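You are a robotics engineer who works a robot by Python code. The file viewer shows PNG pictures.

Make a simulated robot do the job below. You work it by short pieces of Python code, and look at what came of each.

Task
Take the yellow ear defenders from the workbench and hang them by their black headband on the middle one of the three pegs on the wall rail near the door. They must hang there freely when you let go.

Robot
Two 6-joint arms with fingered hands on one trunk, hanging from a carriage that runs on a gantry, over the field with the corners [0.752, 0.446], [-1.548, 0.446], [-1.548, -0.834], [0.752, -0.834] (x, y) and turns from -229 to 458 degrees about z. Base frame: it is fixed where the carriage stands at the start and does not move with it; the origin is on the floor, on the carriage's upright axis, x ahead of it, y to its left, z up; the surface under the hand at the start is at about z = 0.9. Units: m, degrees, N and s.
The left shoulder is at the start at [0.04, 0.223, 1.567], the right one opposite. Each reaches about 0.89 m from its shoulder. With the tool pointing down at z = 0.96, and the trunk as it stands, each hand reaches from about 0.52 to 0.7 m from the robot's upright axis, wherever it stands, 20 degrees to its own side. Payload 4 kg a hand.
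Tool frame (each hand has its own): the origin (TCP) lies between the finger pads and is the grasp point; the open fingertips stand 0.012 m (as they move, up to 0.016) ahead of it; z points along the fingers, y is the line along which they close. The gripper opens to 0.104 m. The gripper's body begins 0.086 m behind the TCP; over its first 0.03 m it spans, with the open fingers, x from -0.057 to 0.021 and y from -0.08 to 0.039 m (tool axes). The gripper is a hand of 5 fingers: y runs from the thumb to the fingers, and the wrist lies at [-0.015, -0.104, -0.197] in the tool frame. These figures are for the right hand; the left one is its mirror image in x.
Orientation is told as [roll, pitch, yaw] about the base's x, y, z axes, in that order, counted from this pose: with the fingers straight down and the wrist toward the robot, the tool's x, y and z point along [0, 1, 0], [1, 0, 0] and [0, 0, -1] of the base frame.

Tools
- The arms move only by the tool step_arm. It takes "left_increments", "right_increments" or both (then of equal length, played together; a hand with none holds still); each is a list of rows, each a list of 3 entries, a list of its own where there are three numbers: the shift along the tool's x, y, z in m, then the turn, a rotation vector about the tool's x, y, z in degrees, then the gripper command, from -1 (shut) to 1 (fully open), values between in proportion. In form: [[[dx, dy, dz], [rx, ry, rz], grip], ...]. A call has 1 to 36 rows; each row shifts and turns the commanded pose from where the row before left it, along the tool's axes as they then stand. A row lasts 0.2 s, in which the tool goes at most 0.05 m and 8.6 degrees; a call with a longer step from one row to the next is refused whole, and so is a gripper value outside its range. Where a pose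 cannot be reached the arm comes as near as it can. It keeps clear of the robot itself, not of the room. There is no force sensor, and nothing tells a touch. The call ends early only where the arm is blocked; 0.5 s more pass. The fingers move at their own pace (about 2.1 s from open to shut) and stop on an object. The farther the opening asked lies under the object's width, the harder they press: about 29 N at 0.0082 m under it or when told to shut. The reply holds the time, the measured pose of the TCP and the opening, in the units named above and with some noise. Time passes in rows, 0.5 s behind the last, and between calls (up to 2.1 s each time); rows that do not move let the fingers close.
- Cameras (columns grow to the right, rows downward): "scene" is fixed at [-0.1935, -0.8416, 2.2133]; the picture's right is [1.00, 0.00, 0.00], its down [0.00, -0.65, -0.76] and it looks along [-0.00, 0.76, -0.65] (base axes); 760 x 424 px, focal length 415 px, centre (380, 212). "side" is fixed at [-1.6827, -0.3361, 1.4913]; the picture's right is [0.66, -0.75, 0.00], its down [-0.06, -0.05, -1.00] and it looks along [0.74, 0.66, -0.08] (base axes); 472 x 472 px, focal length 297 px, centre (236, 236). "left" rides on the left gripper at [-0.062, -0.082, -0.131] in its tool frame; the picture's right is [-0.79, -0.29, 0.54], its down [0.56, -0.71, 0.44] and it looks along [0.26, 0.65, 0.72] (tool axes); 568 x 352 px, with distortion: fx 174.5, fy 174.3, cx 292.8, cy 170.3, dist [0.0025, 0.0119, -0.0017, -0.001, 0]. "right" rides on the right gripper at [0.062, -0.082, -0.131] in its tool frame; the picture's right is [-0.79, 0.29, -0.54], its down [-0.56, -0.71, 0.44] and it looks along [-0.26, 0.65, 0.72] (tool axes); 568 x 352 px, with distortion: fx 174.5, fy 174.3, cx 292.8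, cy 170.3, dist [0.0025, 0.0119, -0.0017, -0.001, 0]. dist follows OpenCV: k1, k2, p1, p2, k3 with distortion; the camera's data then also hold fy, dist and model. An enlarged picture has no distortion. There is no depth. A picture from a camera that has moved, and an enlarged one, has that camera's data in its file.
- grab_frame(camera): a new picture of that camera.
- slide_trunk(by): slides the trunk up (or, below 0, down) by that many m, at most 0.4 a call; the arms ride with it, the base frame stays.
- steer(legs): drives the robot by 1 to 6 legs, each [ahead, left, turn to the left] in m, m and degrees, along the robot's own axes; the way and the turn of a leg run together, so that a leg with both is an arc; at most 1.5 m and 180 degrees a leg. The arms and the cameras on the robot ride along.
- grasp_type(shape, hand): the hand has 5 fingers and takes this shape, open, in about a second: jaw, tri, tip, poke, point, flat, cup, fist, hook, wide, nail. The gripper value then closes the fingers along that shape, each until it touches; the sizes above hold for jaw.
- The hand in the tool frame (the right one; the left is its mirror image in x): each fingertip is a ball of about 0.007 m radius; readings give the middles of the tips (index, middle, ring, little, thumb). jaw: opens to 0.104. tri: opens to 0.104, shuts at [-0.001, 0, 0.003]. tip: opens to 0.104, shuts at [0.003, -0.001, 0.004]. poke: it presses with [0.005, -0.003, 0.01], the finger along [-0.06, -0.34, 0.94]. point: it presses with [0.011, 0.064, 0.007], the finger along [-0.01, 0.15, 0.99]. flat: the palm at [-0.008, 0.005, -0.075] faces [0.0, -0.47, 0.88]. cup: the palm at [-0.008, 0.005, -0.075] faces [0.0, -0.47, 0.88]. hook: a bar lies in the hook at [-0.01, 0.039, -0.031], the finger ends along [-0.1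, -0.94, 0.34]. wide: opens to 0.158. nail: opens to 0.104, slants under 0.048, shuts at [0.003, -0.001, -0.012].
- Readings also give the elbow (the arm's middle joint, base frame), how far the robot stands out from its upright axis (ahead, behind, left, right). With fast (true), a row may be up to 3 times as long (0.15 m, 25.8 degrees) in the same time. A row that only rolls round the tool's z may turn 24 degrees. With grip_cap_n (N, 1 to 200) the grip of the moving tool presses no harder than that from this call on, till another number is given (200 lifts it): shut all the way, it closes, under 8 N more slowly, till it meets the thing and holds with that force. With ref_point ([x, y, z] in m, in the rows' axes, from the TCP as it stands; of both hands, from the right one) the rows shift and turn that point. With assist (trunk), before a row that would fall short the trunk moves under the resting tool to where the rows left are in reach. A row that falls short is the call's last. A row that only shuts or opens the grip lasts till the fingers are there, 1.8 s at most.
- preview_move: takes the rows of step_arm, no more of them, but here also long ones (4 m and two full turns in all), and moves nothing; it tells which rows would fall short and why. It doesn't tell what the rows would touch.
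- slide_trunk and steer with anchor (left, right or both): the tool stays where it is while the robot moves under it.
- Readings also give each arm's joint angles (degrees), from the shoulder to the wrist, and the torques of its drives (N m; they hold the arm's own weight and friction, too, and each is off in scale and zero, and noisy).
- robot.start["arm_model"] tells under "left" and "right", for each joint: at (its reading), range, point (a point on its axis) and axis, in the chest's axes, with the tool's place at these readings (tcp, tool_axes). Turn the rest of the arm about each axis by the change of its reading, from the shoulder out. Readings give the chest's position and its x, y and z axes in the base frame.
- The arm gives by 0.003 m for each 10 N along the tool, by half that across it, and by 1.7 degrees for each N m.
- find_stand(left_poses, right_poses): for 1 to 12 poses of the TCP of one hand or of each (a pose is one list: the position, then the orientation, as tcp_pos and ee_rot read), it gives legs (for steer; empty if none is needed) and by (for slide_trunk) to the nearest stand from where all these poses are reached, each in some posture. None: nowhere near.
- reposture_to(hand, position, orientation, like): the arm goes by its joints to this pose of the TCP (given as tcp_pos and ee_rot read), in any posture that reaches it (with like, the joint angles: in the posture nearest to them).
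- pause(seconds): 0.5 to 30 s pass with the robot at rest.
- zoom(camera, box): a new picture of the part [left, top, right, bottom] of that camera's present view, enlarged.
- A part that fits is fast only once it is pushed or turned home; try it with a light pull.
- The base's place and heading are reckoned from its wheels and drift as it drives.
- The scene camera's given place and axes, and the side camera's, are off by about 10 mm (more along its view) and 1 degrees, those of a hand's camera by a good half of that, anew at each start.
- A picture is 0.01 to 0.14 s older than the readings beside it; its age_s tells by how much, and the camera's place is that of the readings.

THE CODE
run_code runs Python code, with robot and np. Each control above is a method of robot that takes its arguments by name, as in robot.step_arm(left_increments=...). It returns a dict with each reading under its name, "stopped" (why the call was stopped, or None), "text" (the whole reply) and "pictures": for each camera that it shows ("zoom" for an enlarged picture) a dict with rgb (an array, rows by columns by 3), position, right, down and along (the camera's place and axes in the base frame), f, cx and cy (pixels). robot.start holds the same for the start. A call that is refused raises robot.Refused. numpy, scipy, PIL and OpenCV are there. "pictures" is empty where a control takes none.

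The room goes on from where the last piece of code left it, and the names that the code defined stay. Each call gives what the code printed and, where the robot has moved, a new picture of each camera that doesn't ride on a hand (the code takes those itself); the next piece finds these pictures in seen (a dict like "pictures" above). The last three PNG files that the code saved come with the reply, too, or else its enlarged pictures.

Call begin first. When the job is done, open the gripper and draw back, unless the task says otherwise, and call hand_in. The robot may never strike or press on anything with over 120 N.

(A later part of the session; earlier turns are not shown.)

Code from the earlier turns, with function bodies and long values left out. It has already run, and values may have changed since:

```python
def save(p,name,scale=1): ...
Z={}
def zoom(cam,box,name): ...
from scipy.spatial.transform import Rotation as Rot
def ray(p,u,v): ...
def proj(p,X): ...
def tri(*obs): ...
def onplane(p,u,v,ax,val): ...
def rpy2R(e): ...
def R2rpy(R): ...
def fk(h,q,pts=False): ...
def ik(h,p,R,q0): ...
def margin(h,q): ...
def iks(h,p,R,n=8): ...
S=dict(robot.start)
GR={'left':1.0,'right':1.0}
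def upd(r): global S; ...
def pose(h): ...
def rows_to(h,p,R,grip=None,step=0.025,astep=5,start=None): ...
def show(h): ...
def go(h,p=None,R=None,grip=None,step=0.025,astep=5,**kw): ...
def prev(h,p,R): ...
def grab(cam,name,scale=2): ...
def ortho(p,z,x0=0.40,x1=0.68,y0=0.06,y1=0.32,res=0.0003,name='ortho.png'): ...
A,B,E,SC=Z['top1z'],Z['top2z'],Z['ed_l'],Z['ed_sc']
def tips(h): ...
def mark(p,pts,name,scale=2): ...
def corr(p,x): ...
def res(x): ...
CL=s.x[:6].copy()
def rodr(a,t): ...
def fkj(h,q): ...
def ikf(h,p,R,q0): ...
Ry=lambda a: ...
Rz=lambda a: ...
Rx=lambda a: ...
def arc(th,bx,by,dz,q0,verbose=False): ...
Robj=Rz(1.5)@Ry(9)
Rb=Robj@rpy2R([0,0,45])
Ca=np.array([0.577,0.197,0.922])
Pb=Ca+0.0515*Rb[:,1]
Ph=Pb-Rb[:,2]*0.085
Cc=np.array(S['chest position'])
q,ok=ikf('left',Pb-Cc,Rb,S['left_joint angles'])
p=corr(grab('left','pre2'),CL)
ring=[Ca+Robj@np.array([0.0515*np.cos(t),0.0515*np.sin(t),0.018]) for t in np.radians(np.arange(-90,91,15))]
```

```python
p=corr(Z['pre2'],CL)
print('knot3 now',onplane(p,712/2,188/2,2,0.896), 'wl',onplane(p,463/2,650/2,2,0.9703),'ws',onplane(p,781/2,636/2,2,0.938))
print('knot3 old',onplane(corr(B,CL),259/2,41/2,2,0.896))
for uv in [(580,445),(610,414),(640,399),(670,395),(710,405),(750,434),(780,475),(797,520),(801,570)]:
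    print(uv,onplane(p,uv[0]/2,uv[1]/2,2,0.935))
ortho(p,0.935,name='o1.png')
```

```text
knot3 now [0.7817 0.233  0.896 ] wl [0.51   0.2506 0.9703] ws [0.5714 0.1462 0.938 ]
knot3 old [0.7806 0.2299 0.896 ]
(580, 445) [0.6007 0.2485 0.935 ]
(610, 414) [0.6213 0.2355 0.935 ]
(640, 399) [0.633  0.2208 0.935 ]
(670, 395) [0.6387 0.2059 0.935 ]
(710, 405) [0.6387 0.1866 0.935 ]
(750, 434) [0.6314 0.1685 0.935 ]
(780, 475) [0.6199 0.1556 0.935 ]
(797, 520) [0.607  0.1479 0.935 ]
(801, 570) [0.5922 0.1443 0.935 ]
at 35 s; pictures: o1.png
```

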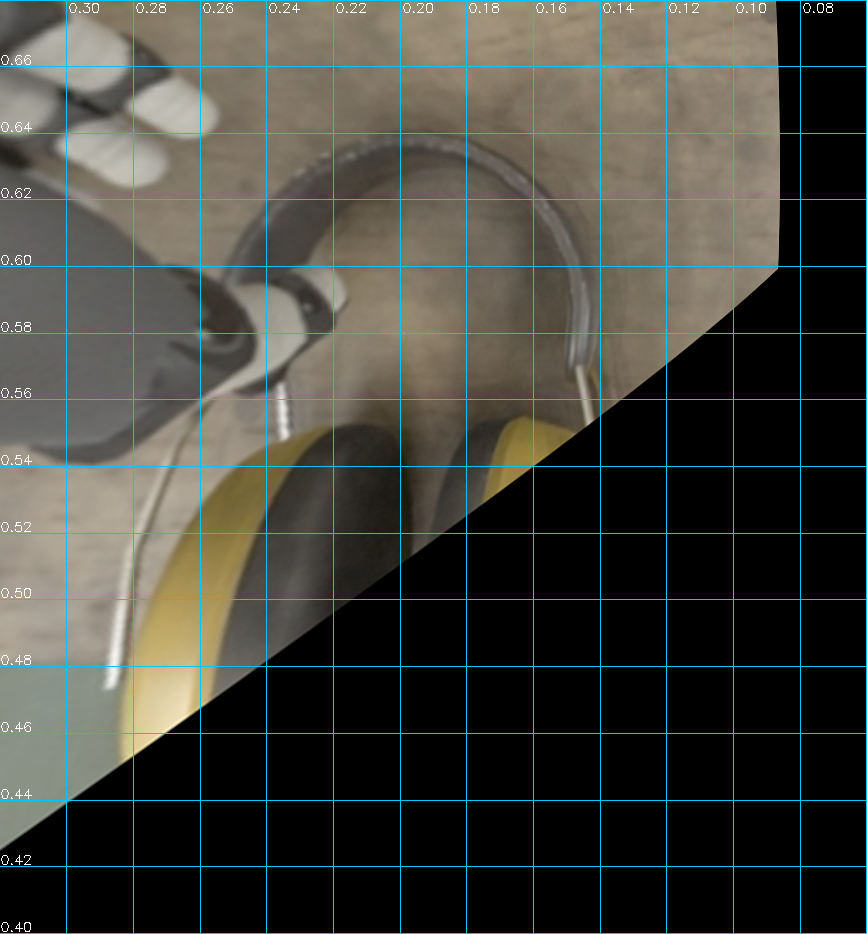

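```python
Pb=np.array([0.6185,0.2330,0.9185])
print(S['left_fingertips'])
go('left',Pb-Rb[:,2]*0.04,Rb,grip=-0.25,step=0.01)
go('left',Pb,Rb,step=0.007)
print(tips('left'),S['left_joint torques'])
p=corr(grab('left','pre3'),CL)
zoom('left',[235,150,385,290],'pre3z');save(Z['pre3z'],'pre3z.png',2)
zoom('side',[360,260,420,320],'sd')
```

```text
[[-0.0088, 0.0307, 0.0046], [0.0096, 0.0299, 0.004], [0.0284, 0.0308, 0.0009], [0.0501, 0.0321, -0.0126], [-0.0001, -0.0322, 0.0025]]
left pos [0.6229, 0.235, 0.9592] rot [6.5, 6.8, 47.3] gap 0.0357 q [40.2, -2.3, 0.0, 71.2, -27.7, -93.6, 39.7] base [0.0031, -0.0947, 0.1] chest [-0.0003, -0.0901, 1.3]
left pos [0.6191, 0.2312, 0.9194] rot [6.1, 6.5, 46.7] gap 0.0371 q [36.7, -2.5, 0.0, 69.7, -27.8, -88.5, 41.8] base [0.0031, -0.0947, 0.1] chest [-0.0002, -0.0901, 1.3]
[[0.6416 0.2449 0.9115]
 [0.6296 0.2577 0.9135]
 [0.6168 0.2707 0.9186]
 [0.6046 0.2857 0.9334]
 [0.5998 0.2111 0.9192]] [17.25, 0.33, 0.01, 7.54, -1.26, 0.48, 0.05]
pre3z {'f': 436.9, 'cx': 240.7, 'cy': 50.8} (351, 568, 3)
sd {'f': 2333.5, 'cx': -975.5, 'cy': -188.8} (472, 472, 3)
at 38 s; pictures: scene, side, pre3.png, pre3z.png, sd.png
```

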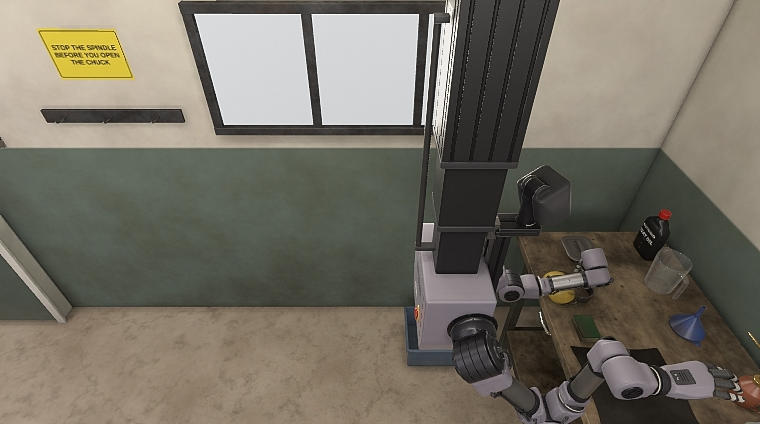

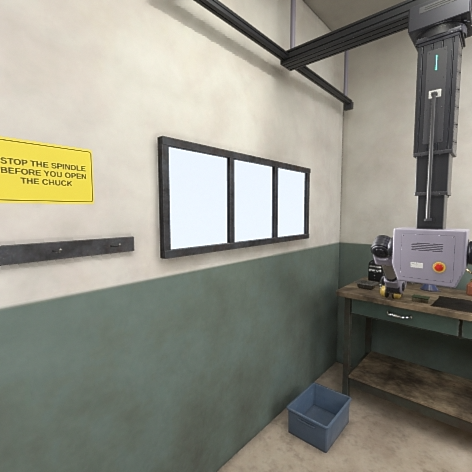

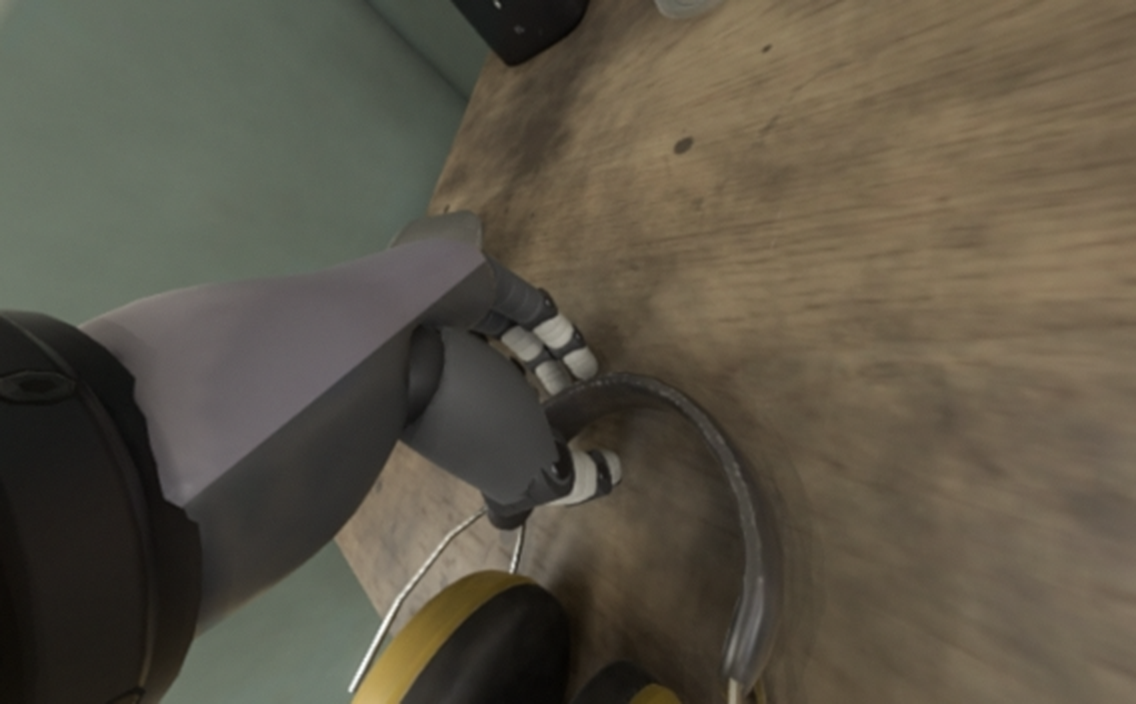

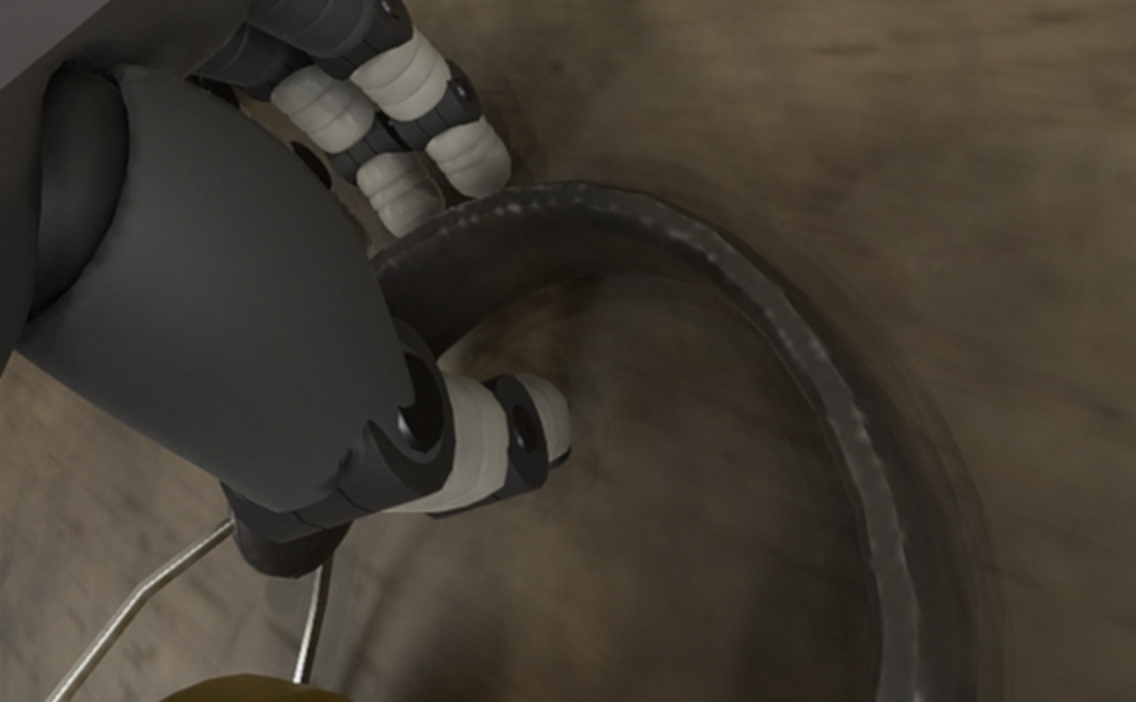

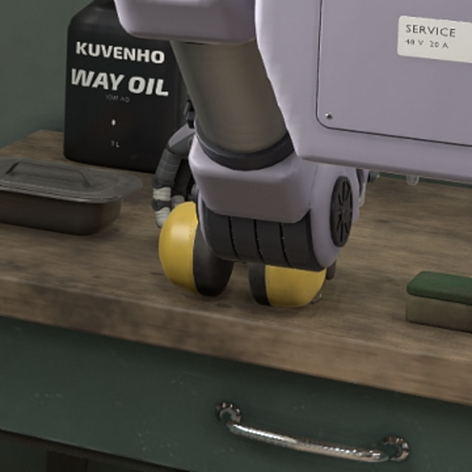

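```python
p=corr(Z['pre3'],CL)
print('wl',onplane(p,352/2,690/2,2,0.9703),'ws',onplane(p,735/2,681/2,2,0.938),'knot',onplane(p,683/2,145/2,2,0.896))
print(S['left_fingertips'])
go('left',[0.6185,0.2325,0.917],Rb,step=0.007)
print(S['left_fingertips'],S['left_joint torques'])
r=upd(robot.step_arm(left_increments=[[[0,0,0],[0,0,0],g] for g in [-0.45,-0.6,-0.75,-0.9,-1,-1,-1]]));GR['left']=-1
show('left');print(S['left_fingertips'],S['left_joint torques'])
p=corr(grab('left','g1'),CL)
zoom('left',[235,150,385,290],'g1z');save(Z['g1z'],'g1z.png',2)
```

```text
wl [0.5118 0.2486 0.9703] ws [0.5719 0.1453 0.938 ] knot [0.7821 0.2316 0.896 ]
[[-0.0075, 0.0261, 0.0042], [0.0102, 0.027, 0.004], [0.0288, 0.0271, 0.0008], [0.0495, 0.028, -0.0121], [-0.0001, -0.0277, 0.0034]]
left pos [0.6197, 0.2325, 0.9168] rot [6.5, 6.0, 46.6] gap 0.0371 q [36.5, -2.5, 0.0, 69.3, -28.3, -87.9, 42.0] base [0.0031, -0.0947, 0.1] chest [-0.0002, -0.0901, 1.3]
[[-0.0075, 0.0261, 0.0042], [0.0102, 0.027, 0.004], [0.0288, 0.0271, 0.0008], [0.0495, 0.028, -0.0121], [-0.0001, -0.0277, 0.0034]] [17.13, -0.26, -0.03, 7.27, -1.24, 0.33, 0.01]
left pos [0.6196, 0.2323, 0.9163] rot [6.4, 5.9, 46.6] gap 0.014 q [36.4, -2.6, 0.0, 69.4, -28.4, -87.8, 42.0] base [0.0031, -0.0947, 0.1] chest [-0.0002, -0.0901, 1.3]
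[[-0.0065, 0.0142, 0.0033], [0.0104, 0.0141, 0.0038], [0.0274, 0.013, 0.0017], [0.0454, 0.0108, -0.0121], [0.0002, -0.0056, -0.0004]] [17.73, 0.23, 0.06, 7.44, -1.28, 0.26, -0.01]
g1z {'f': 436.9, 'cx': 240.7, 'cy': 50.8} (351, 568, 3)
at 40 s; pictures: scene, side, g1.png, g1z.png
```

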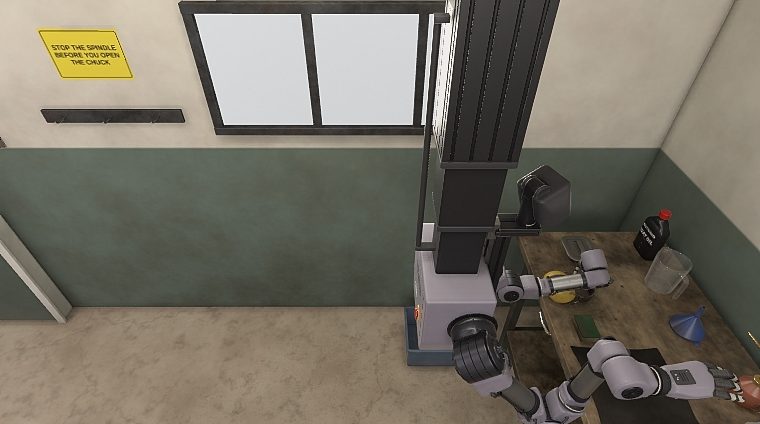

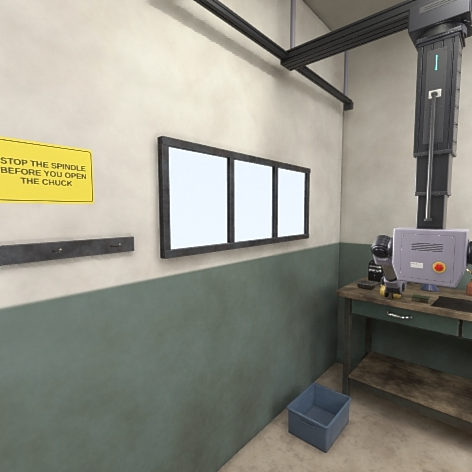

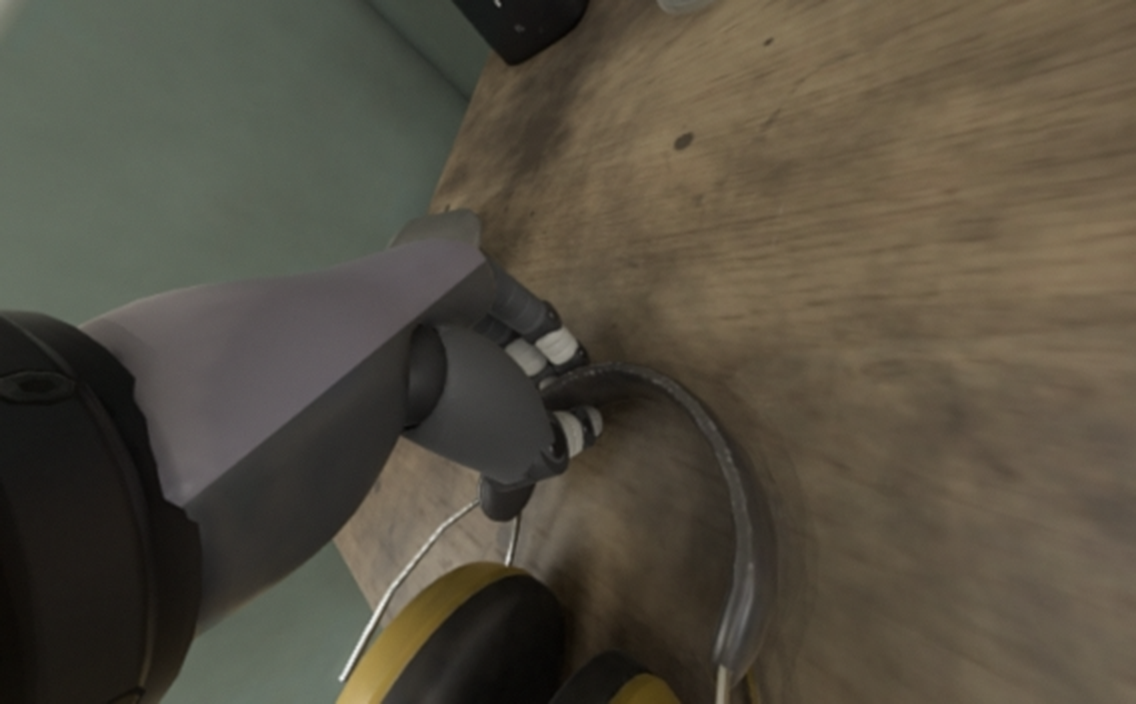

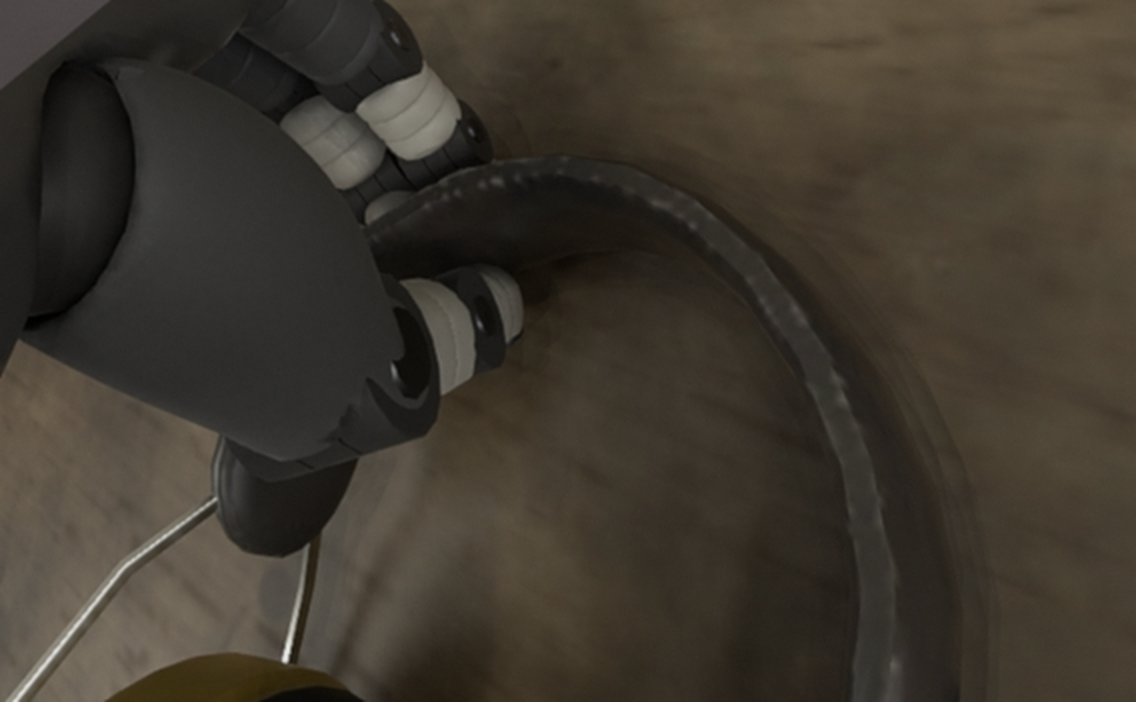

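```python
P0,Rl0=pose('left');O0=np.array([0.5025,0.197,0.937]);Ro0=Rz(1.5)@Ry(9)
pT=Ro0.T@(P0-O0);RT=Ro0.T@Rl0;print(pT)
hh=lambda f:np.hypot(0.05*np.sin(np.radians(f)),0.041*np.cos(np.radians(f)))
def tpose(f):
    Ro=Rz(1.5)@Ry(-f)
    O=O0+[-0.6*0.044*np.radians(min(f,50)+9),0,hh(f)-hh(-9)+0.001*min(1,(f+9)/10)]
    if f>50: 
        s=(f-50)/40;O=O+np.array([0.08*s,0,0.13*s])
    return O+Ro@pT,Ro@RT
Cc=np.array(S['chest position']);q=S['left_joint angles']
for f in [-9,0,10,20,30,40,50,55,60,65,70,75,80,85,90]:
    P,R=tpose(f);q,ok=ikf('left',P-Cc,R,q);pts=fk('left',q,True)[2]+Cc
    print(f,P,ok,np.round(q).astype(int),'elbow',pts[3],'wrist',pts[5])
def follow(h,poses,grip=None):
    st=pose(h);rows=[]
    for P,R in poses:
        rows+=rows_to(h,P,R,grip,start=st);st=(P,R)
    for i in range(0,len(rows),36):
        r=upd(robot.step_arm(**{h+'_increments':rows[i:i+36]}))
        if 'short by' in r['text']: print(r['text']);break
    show(h);return r
follow('left',[tpose(f) for f in np.arange(-7,22,2.)])
print(S['left_fingertips'])
p=corr(grab('left','g2'),CL)
zoom('side',[360,260,420,320],'sd');zoom('scene',[520,230,640,320],'sc')
```

```text
[ 0.1198  0.0322 -0.002 ]
-9 [0.6196 0.2323 0.9163] True [ 37  -3   0  69 -28 -88  42] elbow [0.2687 0.1169 1.0418] wrist [0.5673 0.1667 1.1237]
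0 [0.6172 0.2323 0.9357] True [ 31  -3   0  80 -29 -84  43] elbow [0.244  0.1144 1.022 ] wrist [0.5331 0.1659 1.1321]
10 [0.6112 0.2323 0.9569] True [ 26  -4   0  90 -30 -79  45] elbow [0.2152 0.1111 1.0032] wrist [0.4942 0.165  1.1354]
20 [0.6015 0.2322 0.978 ] True [ 20  -4   0  99 -32 -72  48] elbow [0.184  0.1075 0.9871] wrist [0.4553 0.1641 1.1332]
30 [0.5884 0.232  0.9983] True [ 14  -5   0 106 -34 -64  52] elbow [0.15   0.1041 0.9739] wrist [0.4175 0.1633 1.1255]
40 [0.5721 0.2316 1.0172] True [  7  -5   0 111 -37 -54  58] elbow [0.1132 0.1022 0.9638] wrist [0.3818 0.1624 1.1125]
50 [0.553  0.2313 1.0337] True [  1  -5   0 114 -43 -43  68] elbow [0.074  0.1053 0.9574] wrist [0.3491 0.1617 1.0942]
55 [0.5548 0.2311 1.0572] True [  1  -4   0 115 -46 -40  72] elbow [0.0738 0.1077 0.9572] wrist [0.3464 0.1614 1.0996]
60 [0.5561 0.2308 1.0799] True [  1  -3   0 115 -50 -36  78] elbow [0.074  0.1121 0.9569] wrist [0.3448 0.1611 1.1038]
65 [0.5569 0.2306 1.1017] True [  1  -2   0 115 -55 -33  85] elbow [0.0747 0.1189 0.9566] wrist [0.3443 0.1608 1.107 ]
70 [0.5573 0.2303 1.1227] True [  1  -1   0 114 -61 -31  95] elbow [0.0758 0.1288 0.9565] wrist [0.3451 0.1605 1.1092]
75 [0.5574 0.2301 1.1426] True [  1   1   0 113 -69 -29 106] elbow [0.0777 0.1417 0.9568] wrist [0.3472 0.1603 1.1106]
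80 [0.5572 0.2298 1.1616] True [  2   4   0 112 -77 -29 117] elbow [0.0806 0.1561 0.9578] wrist [0.3506 0.1601 1.1112]
85 [0.5569 0.2295 1.1796] True [  2   6   0 111 -85 -29 129] elbow [0.0847 0.1702 0.9595] wrist [0.3555 0.16   1.1112]
90 [0.5565 0.2293 1.1965] True [  3   8   0 110 -93 -30 139] elbow [0.0902 0.1826 0.9619] wrist [0.3618 0.1599 1.1107]
left pos [0.5988, 0.2327, 0.9796] rot [-14.8, -14.9, 48.4] gap 0.0127 q [19.3, -4.1, 0.0, 99.4, -31.8, -71.9, 48.0] base [0.0031, -0.0947, 0.1] chest [-0.0003, -0.0901, 1.3]
[[-0.0068, 0.0126, 0.004], [0.0104, 0.0141, 0.0038], [0.0266, 0.0102, 0.0005], [0.0454, 0.0108, -0.0121], [0.0002, -0.0056, -0.0004]]
sd {'f': 2333.5, 'cx': -975.5, 'cy': -188.8} (472, 472, 3)
sc {'f': 1957.0, 'cx': -562.2, 'cy': -84.8} (424, 760, 3)
at 44 s; pictures: scene, side, g2.png, sd.png, sc.png
```

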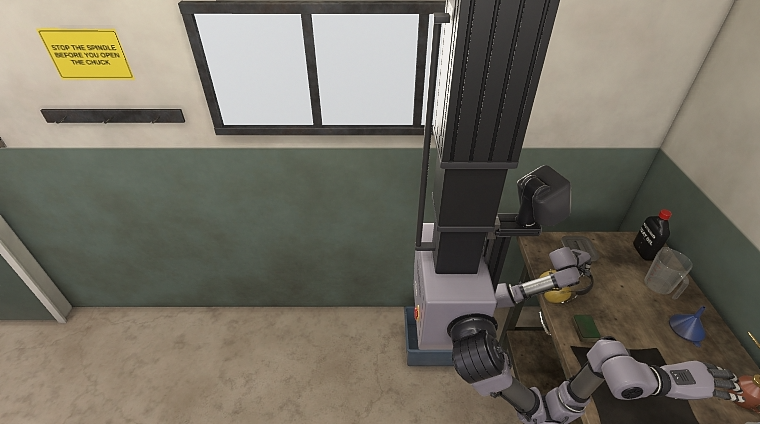

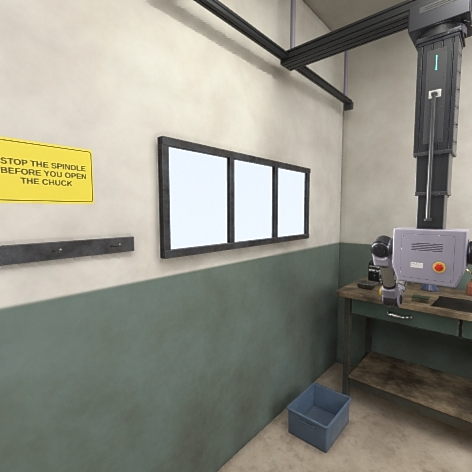

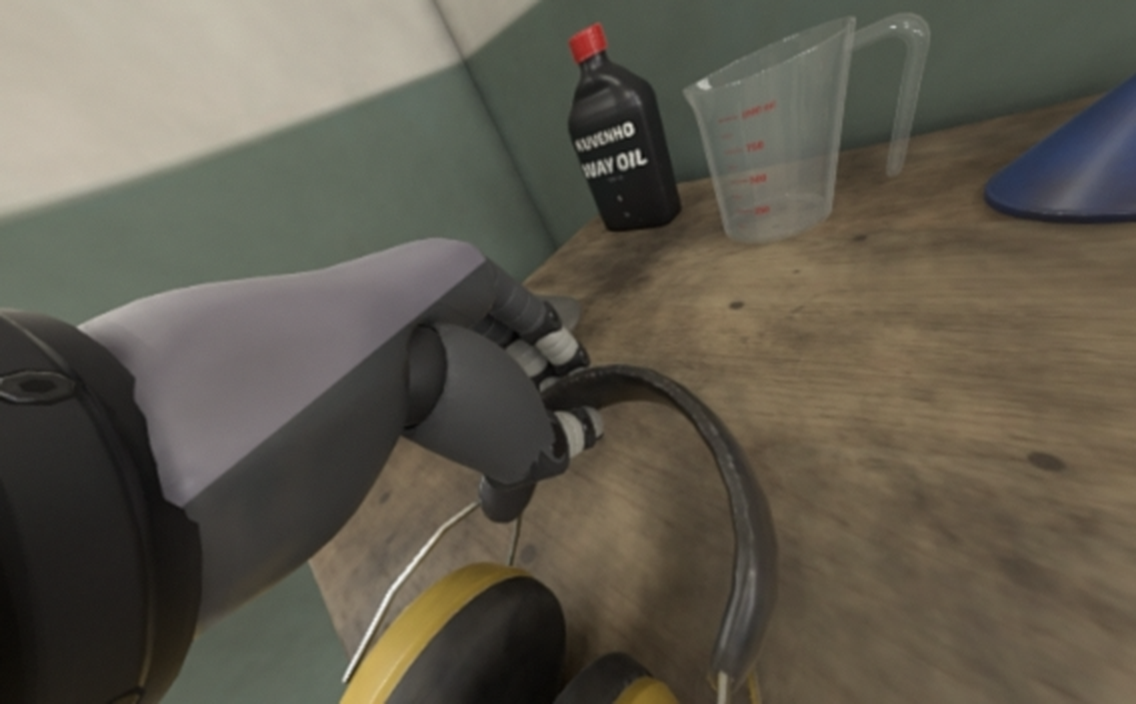

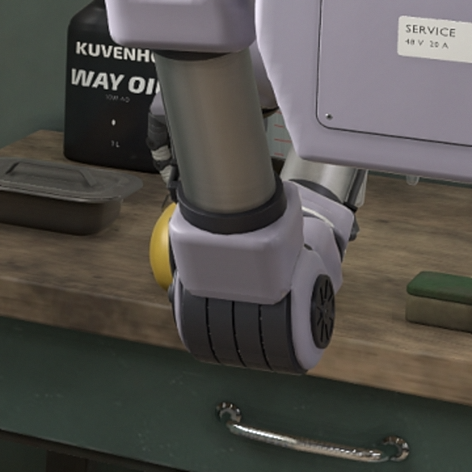

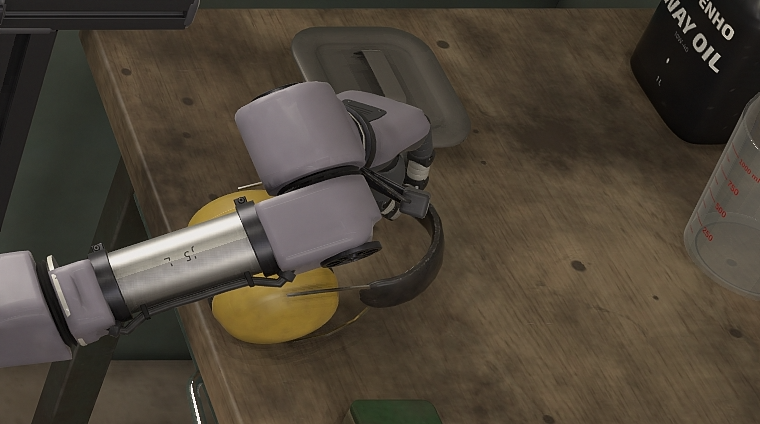

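```python
follow('left',[tpose(f) for f in list(np.arange(23,50,2.))+list(np.arange(50,90.1,2.))])
print(S['left_fingertips'],S['left_joint torques'])
p=corr(grab('left','g3'),CL)
zoom('side',[345,230,425,310],'sd');zoom('scene',[510,200,660,320],'sc')
```

```text
left pos [0.5556, 0.2283, 1.1964] rot [-91.1, -45.4, 92.5] gap 0.0121 q [3.2, 8.8, 0.0, 109.4, -94.1, -30.2, 141.2] base [0.0031, -0.0947, 0.1] chest [-0.0003, -0.0903, 1.3]
[[-0.0068, 0.0108, 0.0033], [0.0093, 0.013, 0.0027], [0.027, 0.0115, 0.0012], [0.0454, 0.0108, -0.0121], [-0.0006, -0.0088, 0.0008]] [10.43, 3.38, 0.14, 8.05, -0.4, -0.03, 0.14]
sd {'f': 1750.1, 'cx': -643.1, 'cy': 35.4} (472, 472, 3)
sc {'f': 1467.7, 'cx': -344.3, 'cy': 42.4} (424, 760, 3)
at 51 s; pictures: scene, side, g3.png, sd.png, sc.png
```

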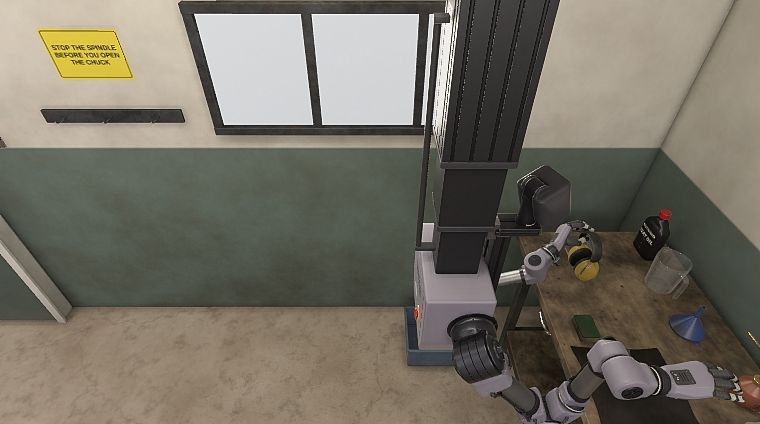

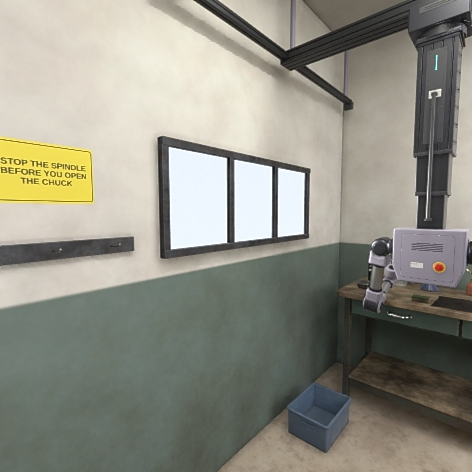

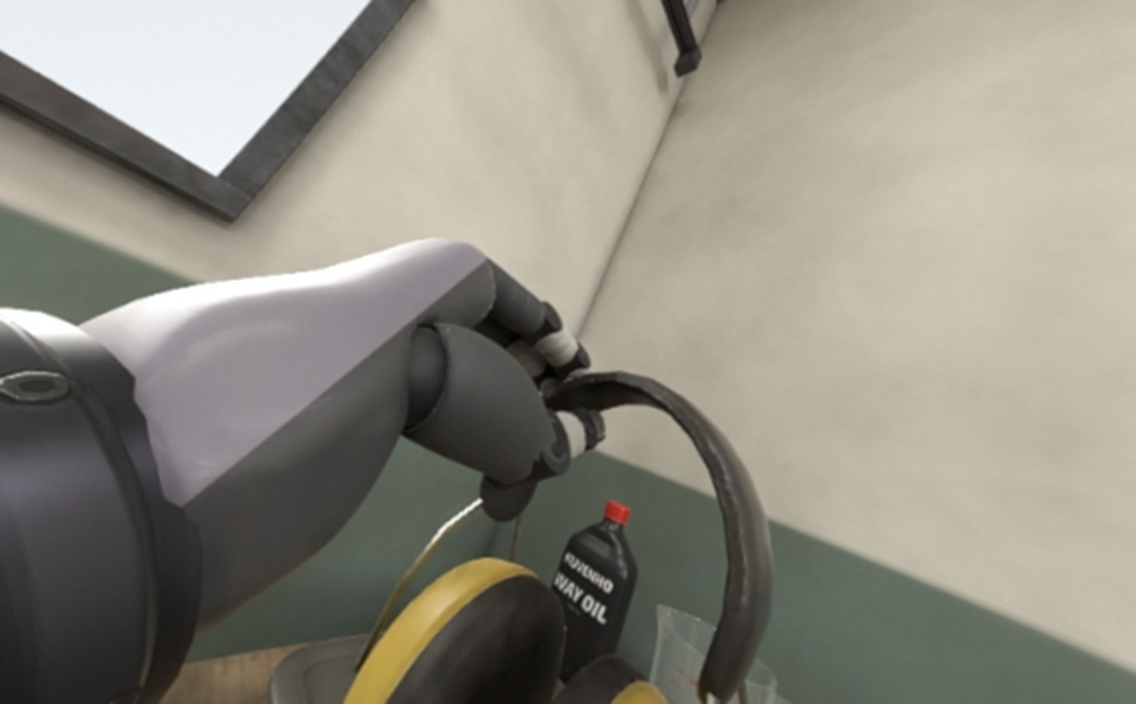

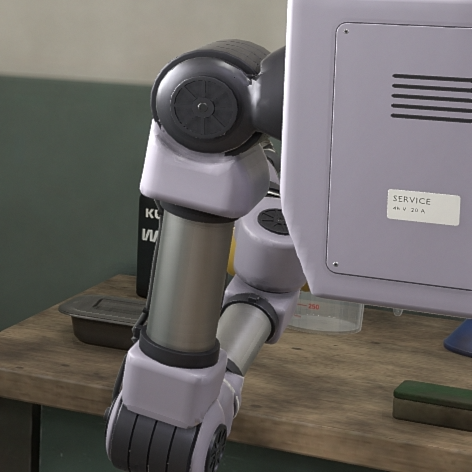

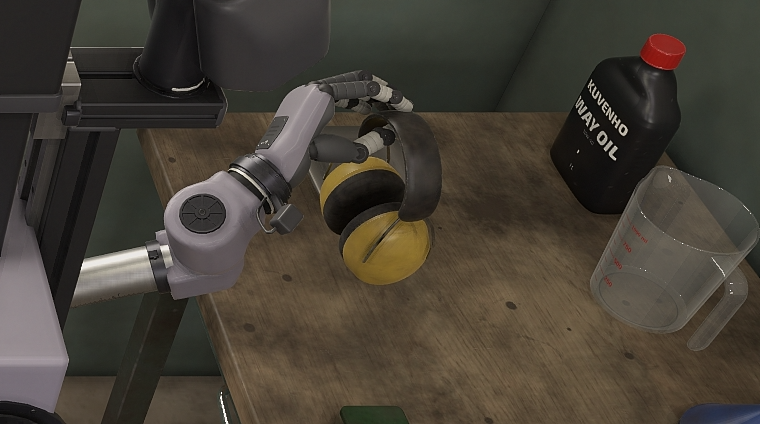

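```python
r=upd(robot.slide_trunk(by=0.17));show('left')
r=upd(robot.steer(legs=[[-0.4,0,0]]));show('left');print(S['left_fingertips'],S['stands out'])
p=corr(grab('left','g4'),CL)
```

```text
left pos [0.5569, 0.2302, 1.3655] rot [-91.0, -45.4, 92.4] gap 0.0121 q [3.6, 8.7, 0.0, 109.8, -92.8, -30.0, 139.7] base [0.0031, -0.0947, 0.1] chest [-0.0003, -0.0914, 1.4651]
left pos [0.153, 0.2276, 1.366] rot [-91.1, -45.3, 92.2] gap 0.0126 q [3.6, 8.7, 0.0, 109.8, -92.8, -30.0, 139.6] base [-0.408, -0.089, -0.4] chest [-0.405, -0.0898, 1.4648]
[[-0.0069, 0.0122, 0.0035], [0.0095, 0.0132, 0.0023], [0.027, 0.0115, 0.0012], [0.0454, 0.0108, -0.0121], [0.0003, -0.0065, 0.0016]] [0.614, 0.094, 0.382, 0.344]
at 56 s; pictures: scene, side, g4.png
```

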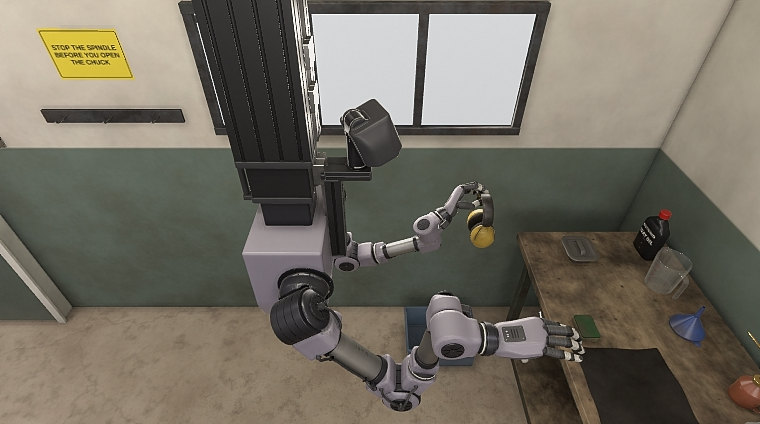

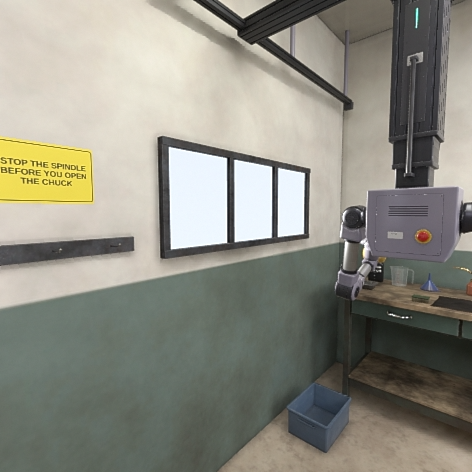

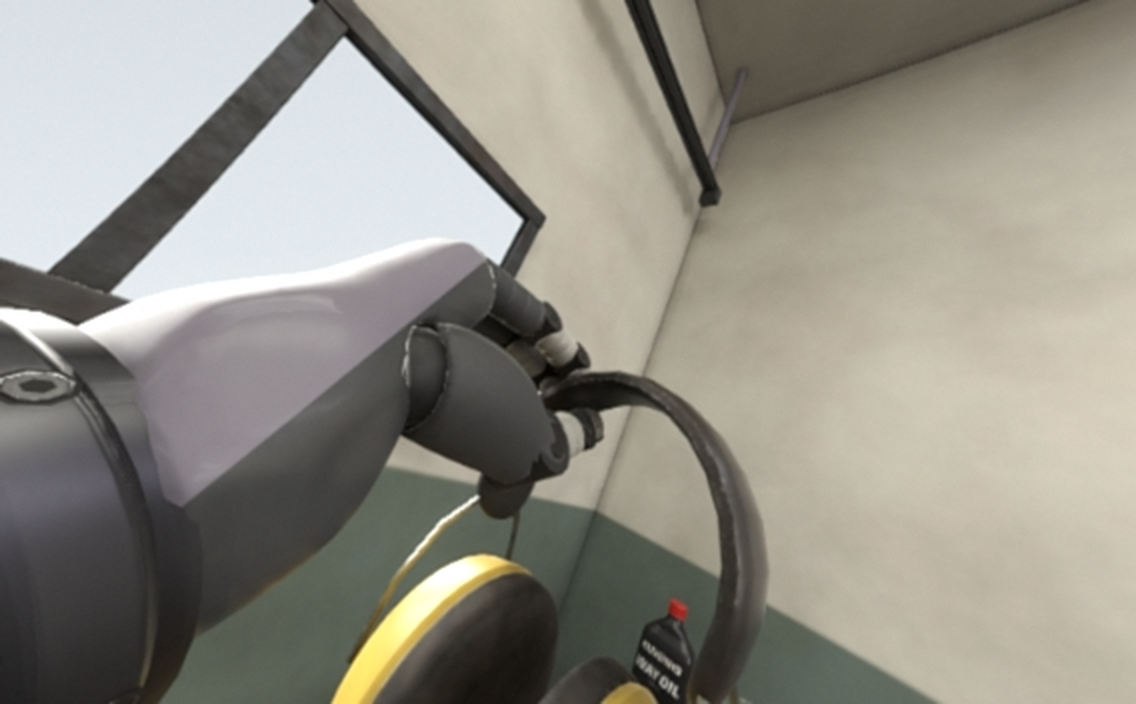

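```python
r=upd(robot.steer(legs=[[-0.66,0,0]]));show('left')
r=upd(robot.steer(legs=[[0,0,90]]));show('left');show('right');print(S['left_fingertips'],S['stands out'])
p=corr(grab('left','g5'),CL)
```

```text
left pos [-0.5006, 0.2306, 1.3653] rot [-91.0, -45.3, 91.8] gap 0.0127 q [3.6, 8.7, 0.0, 109.9, -92.7, -30.0, 139.6] base [-1.0619, -0.0878, -0.7] chest [-1.0611, -0.0841, 1.4662]
left pos [-1.3663, 0.4805, 1.3657] rot [-91.1, -45.3, -178.9] gap 0.0126 q [3.6, 8.7, 0.0, 109.8, -92.8, -30.0, 139.6] base [-1.061, -0.0813, 88.4] chest [-1.0594, -0.0853, 1.4647]
right pos [-0.7646, 0.4684, 1.4389] rot [0.0, -45.0, 88.6] gap 0.1038 q [35.5, 4.2, 0.0, 134.7, 2.8, -88.1, 2.9] base [-1.061, -0.0813, 88.4] chest [-1.0594, -0.0853, 1.4647]
[[-0.0069, 0.0122, 0.0035], [0.0099, 0.0138, 0.0031], [0.0267, 0.0108, 0.0002], [0.0454, 0.0108, -0.0121], [-0.0011, -0.0071, 0.0015]] [0.614, 0.094, 0.382, 0.344]
at 64 s; pictures: scene, side, g5.png
```

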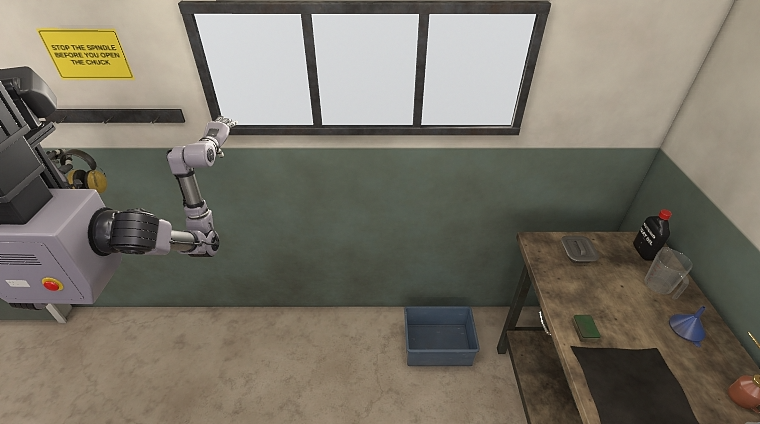

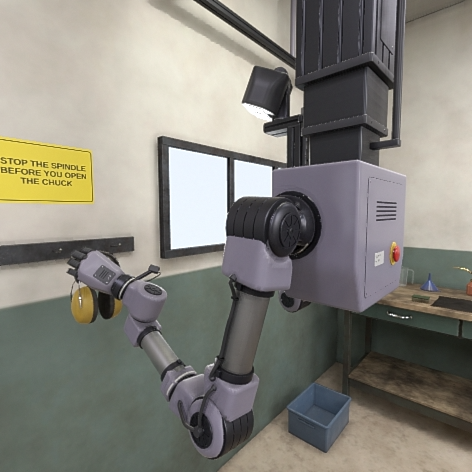

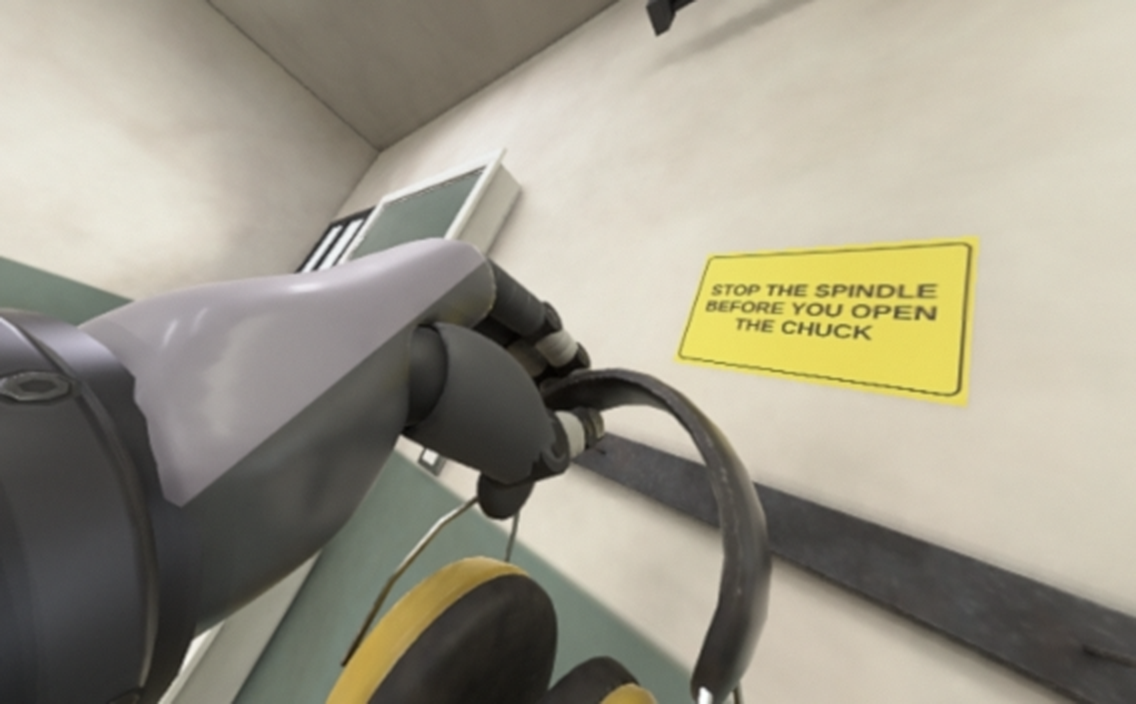

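```python
def chest(): return np.array(S['chest position']),np.array(S['chest axes']).T
Cc,Rc=chest();print(Rc)
for yaw in [35,45,55]:
  for pit in [-55,-70]:
    for P in [(0.52,-0.10,-0.06),(0.52,-0.16,-0.06),(0.50,-0.12,-0.12)]:
        R=rpy2R([0,pit,yaw]);q=S['right_joint angles'];P0r=Rc.T@(pose('right')[0]-Cc);R0r=Rc.T@pose('right')[1];mm=99
        rv=Rot.from_matrix(R0r.T@R).as_rotvec()
        for s in np.linspace(0,1,8):
            q,ok=ikf('right',P0r+(np.array(P)-P0r)*s,R0r@Rot.from_rotvec(rv*s).as_matrix(),q);mm=min(mm,margin('right',q))
        print(yaw,pit,P,ok,np.round(q).astype(int),round(mm))
```

```text
[[ 0.0237 -0.9997 -0.0001]
 [ 0.9997  0.0237  0.0001]
 [-0.0001 -0.0001  1.    ]]
35 -55 (0.52, -0.1, -0.06) True [ 23 -15   0 141  29 -82 -19] 2
35 -55 (0.52, -0.16, -0.06) True [ 20  12   0 142  42 -67  -3] 2
35 -55 (0.5, -0.12, -0.12) True [ 10  -6   0 144  37 -69 -20] 0
35 -70 (0.52, -0.1, -0.06) True [ 13 -12   0 141  41 -58 -27] 2
35 -70 (0.52, -0.16, -0.06) True [ 10  13   0 140  48 -43 -13] 3
35 -70 (0.5, -0.12, -0.12) True [  1  -1   0 141  51 -45 -31] 1
45 -55 (0.52, -0.1, -0.06) True [ 24   1   0 138  47 -75 -13] 4
45 -55 (0.52, -0.16, -0.06) True [ 20  26   0 137  60 -57  -5] 4
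45 -55 (0.5, -0.12, -0.12) True [ 11  10   0 140  54 -62 -16] 2
45 -70 (0.52, -0.1, -0.06) True [ 15   3   0 137  57 -53 -23] 3
45 -70 (0.52, -0.16, -0.06) True [ 11  27   0 136  69 -35 -17] 4
45 -70 (0.5, -0.12, -0.12) True [  3  14   0 137  69 -40 -31] 2
55 -55 (0.52, -0.1, -0.06) True [ 26  12   0 133  65 -69 -14] 5
55 -55 (0.52, -0.16, -0.06) True [ 23  34   0 131  81 -53 -14] 5
55 -55 (0.5, -0.12, -0.12) True [ 14  21   0 135  72 -57 -21] 3
55 -70 (0.52, -0.1, -0.06) True [ 17  15   0 132  76 -49 -26] 4
55 -70 (0.52, -0.16, -0.06) True [ 15  37   0 129  98 -33 -32] 5
55 -70 (0.5, -0.12, -0.12) True [  7  25   0 131  92 -38 -40] 3
at 64 s; pictures: none, as the robot has not moved
```

```python
go('right',Cc+Rc@np.array([0.53,-0.10,-0.07]),Rc@rpy2R([0,-68,55]))
grab('right','rv0')
r=upd(robot.steer(legs=[[0.12,0,1.4]]));show('left');show('right');print(S['stands out'])
p=grab('right','rv1');grab('left','g6')
PEG=np.array([[-1.35,0.7187,1.3715],[-1.3496,0.7303,1.3621],[-1.3502,0.792,1.3594]])
mark(p,list(PEG)+list(tips('left')),'rv1.png')
mark(corr(Z['g6'],CL),list(PEG),'g6.png')
```

```text
right pos [-0.947, 0.4419, 1.3958] rot [-0.6, -68.6, 144.3] gap 0.1038 q [18.4, 14.0, 0.0, 129.6, 76.2, -50.3, -27.3] base [-1.061, -0.0813, 88.5] chest [-1.0595, -0.0854, 1.4647]
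left pos [-1.3766, 0.5937, 1.367] rot [-91.0, -45.3, -177.5] gap 0.012 q [3.6, 8.7, 0.0, 109.8, -92.8, -30.0, 139.6] base [-1.0586, 0.0402, 89.8] chest [-1.0573, 0.0373, 1.466]
right pos [-0.9574, 0.5663, 1.3962] rot [-0.6, -68.2, 145.2] gap 0.1038 q [18.3, 14.1, 0.0, 129.7, 76.2, -50.3, -27.2] base [-1.0586, 0.0402, 89.8] chest [-1.0573, 0.0373, 1.466]
[0.585, 0.094, 0.382, 0.367]
at 69 s; pictures: scene, side, rv0.png, rv1.png, g6.png
```

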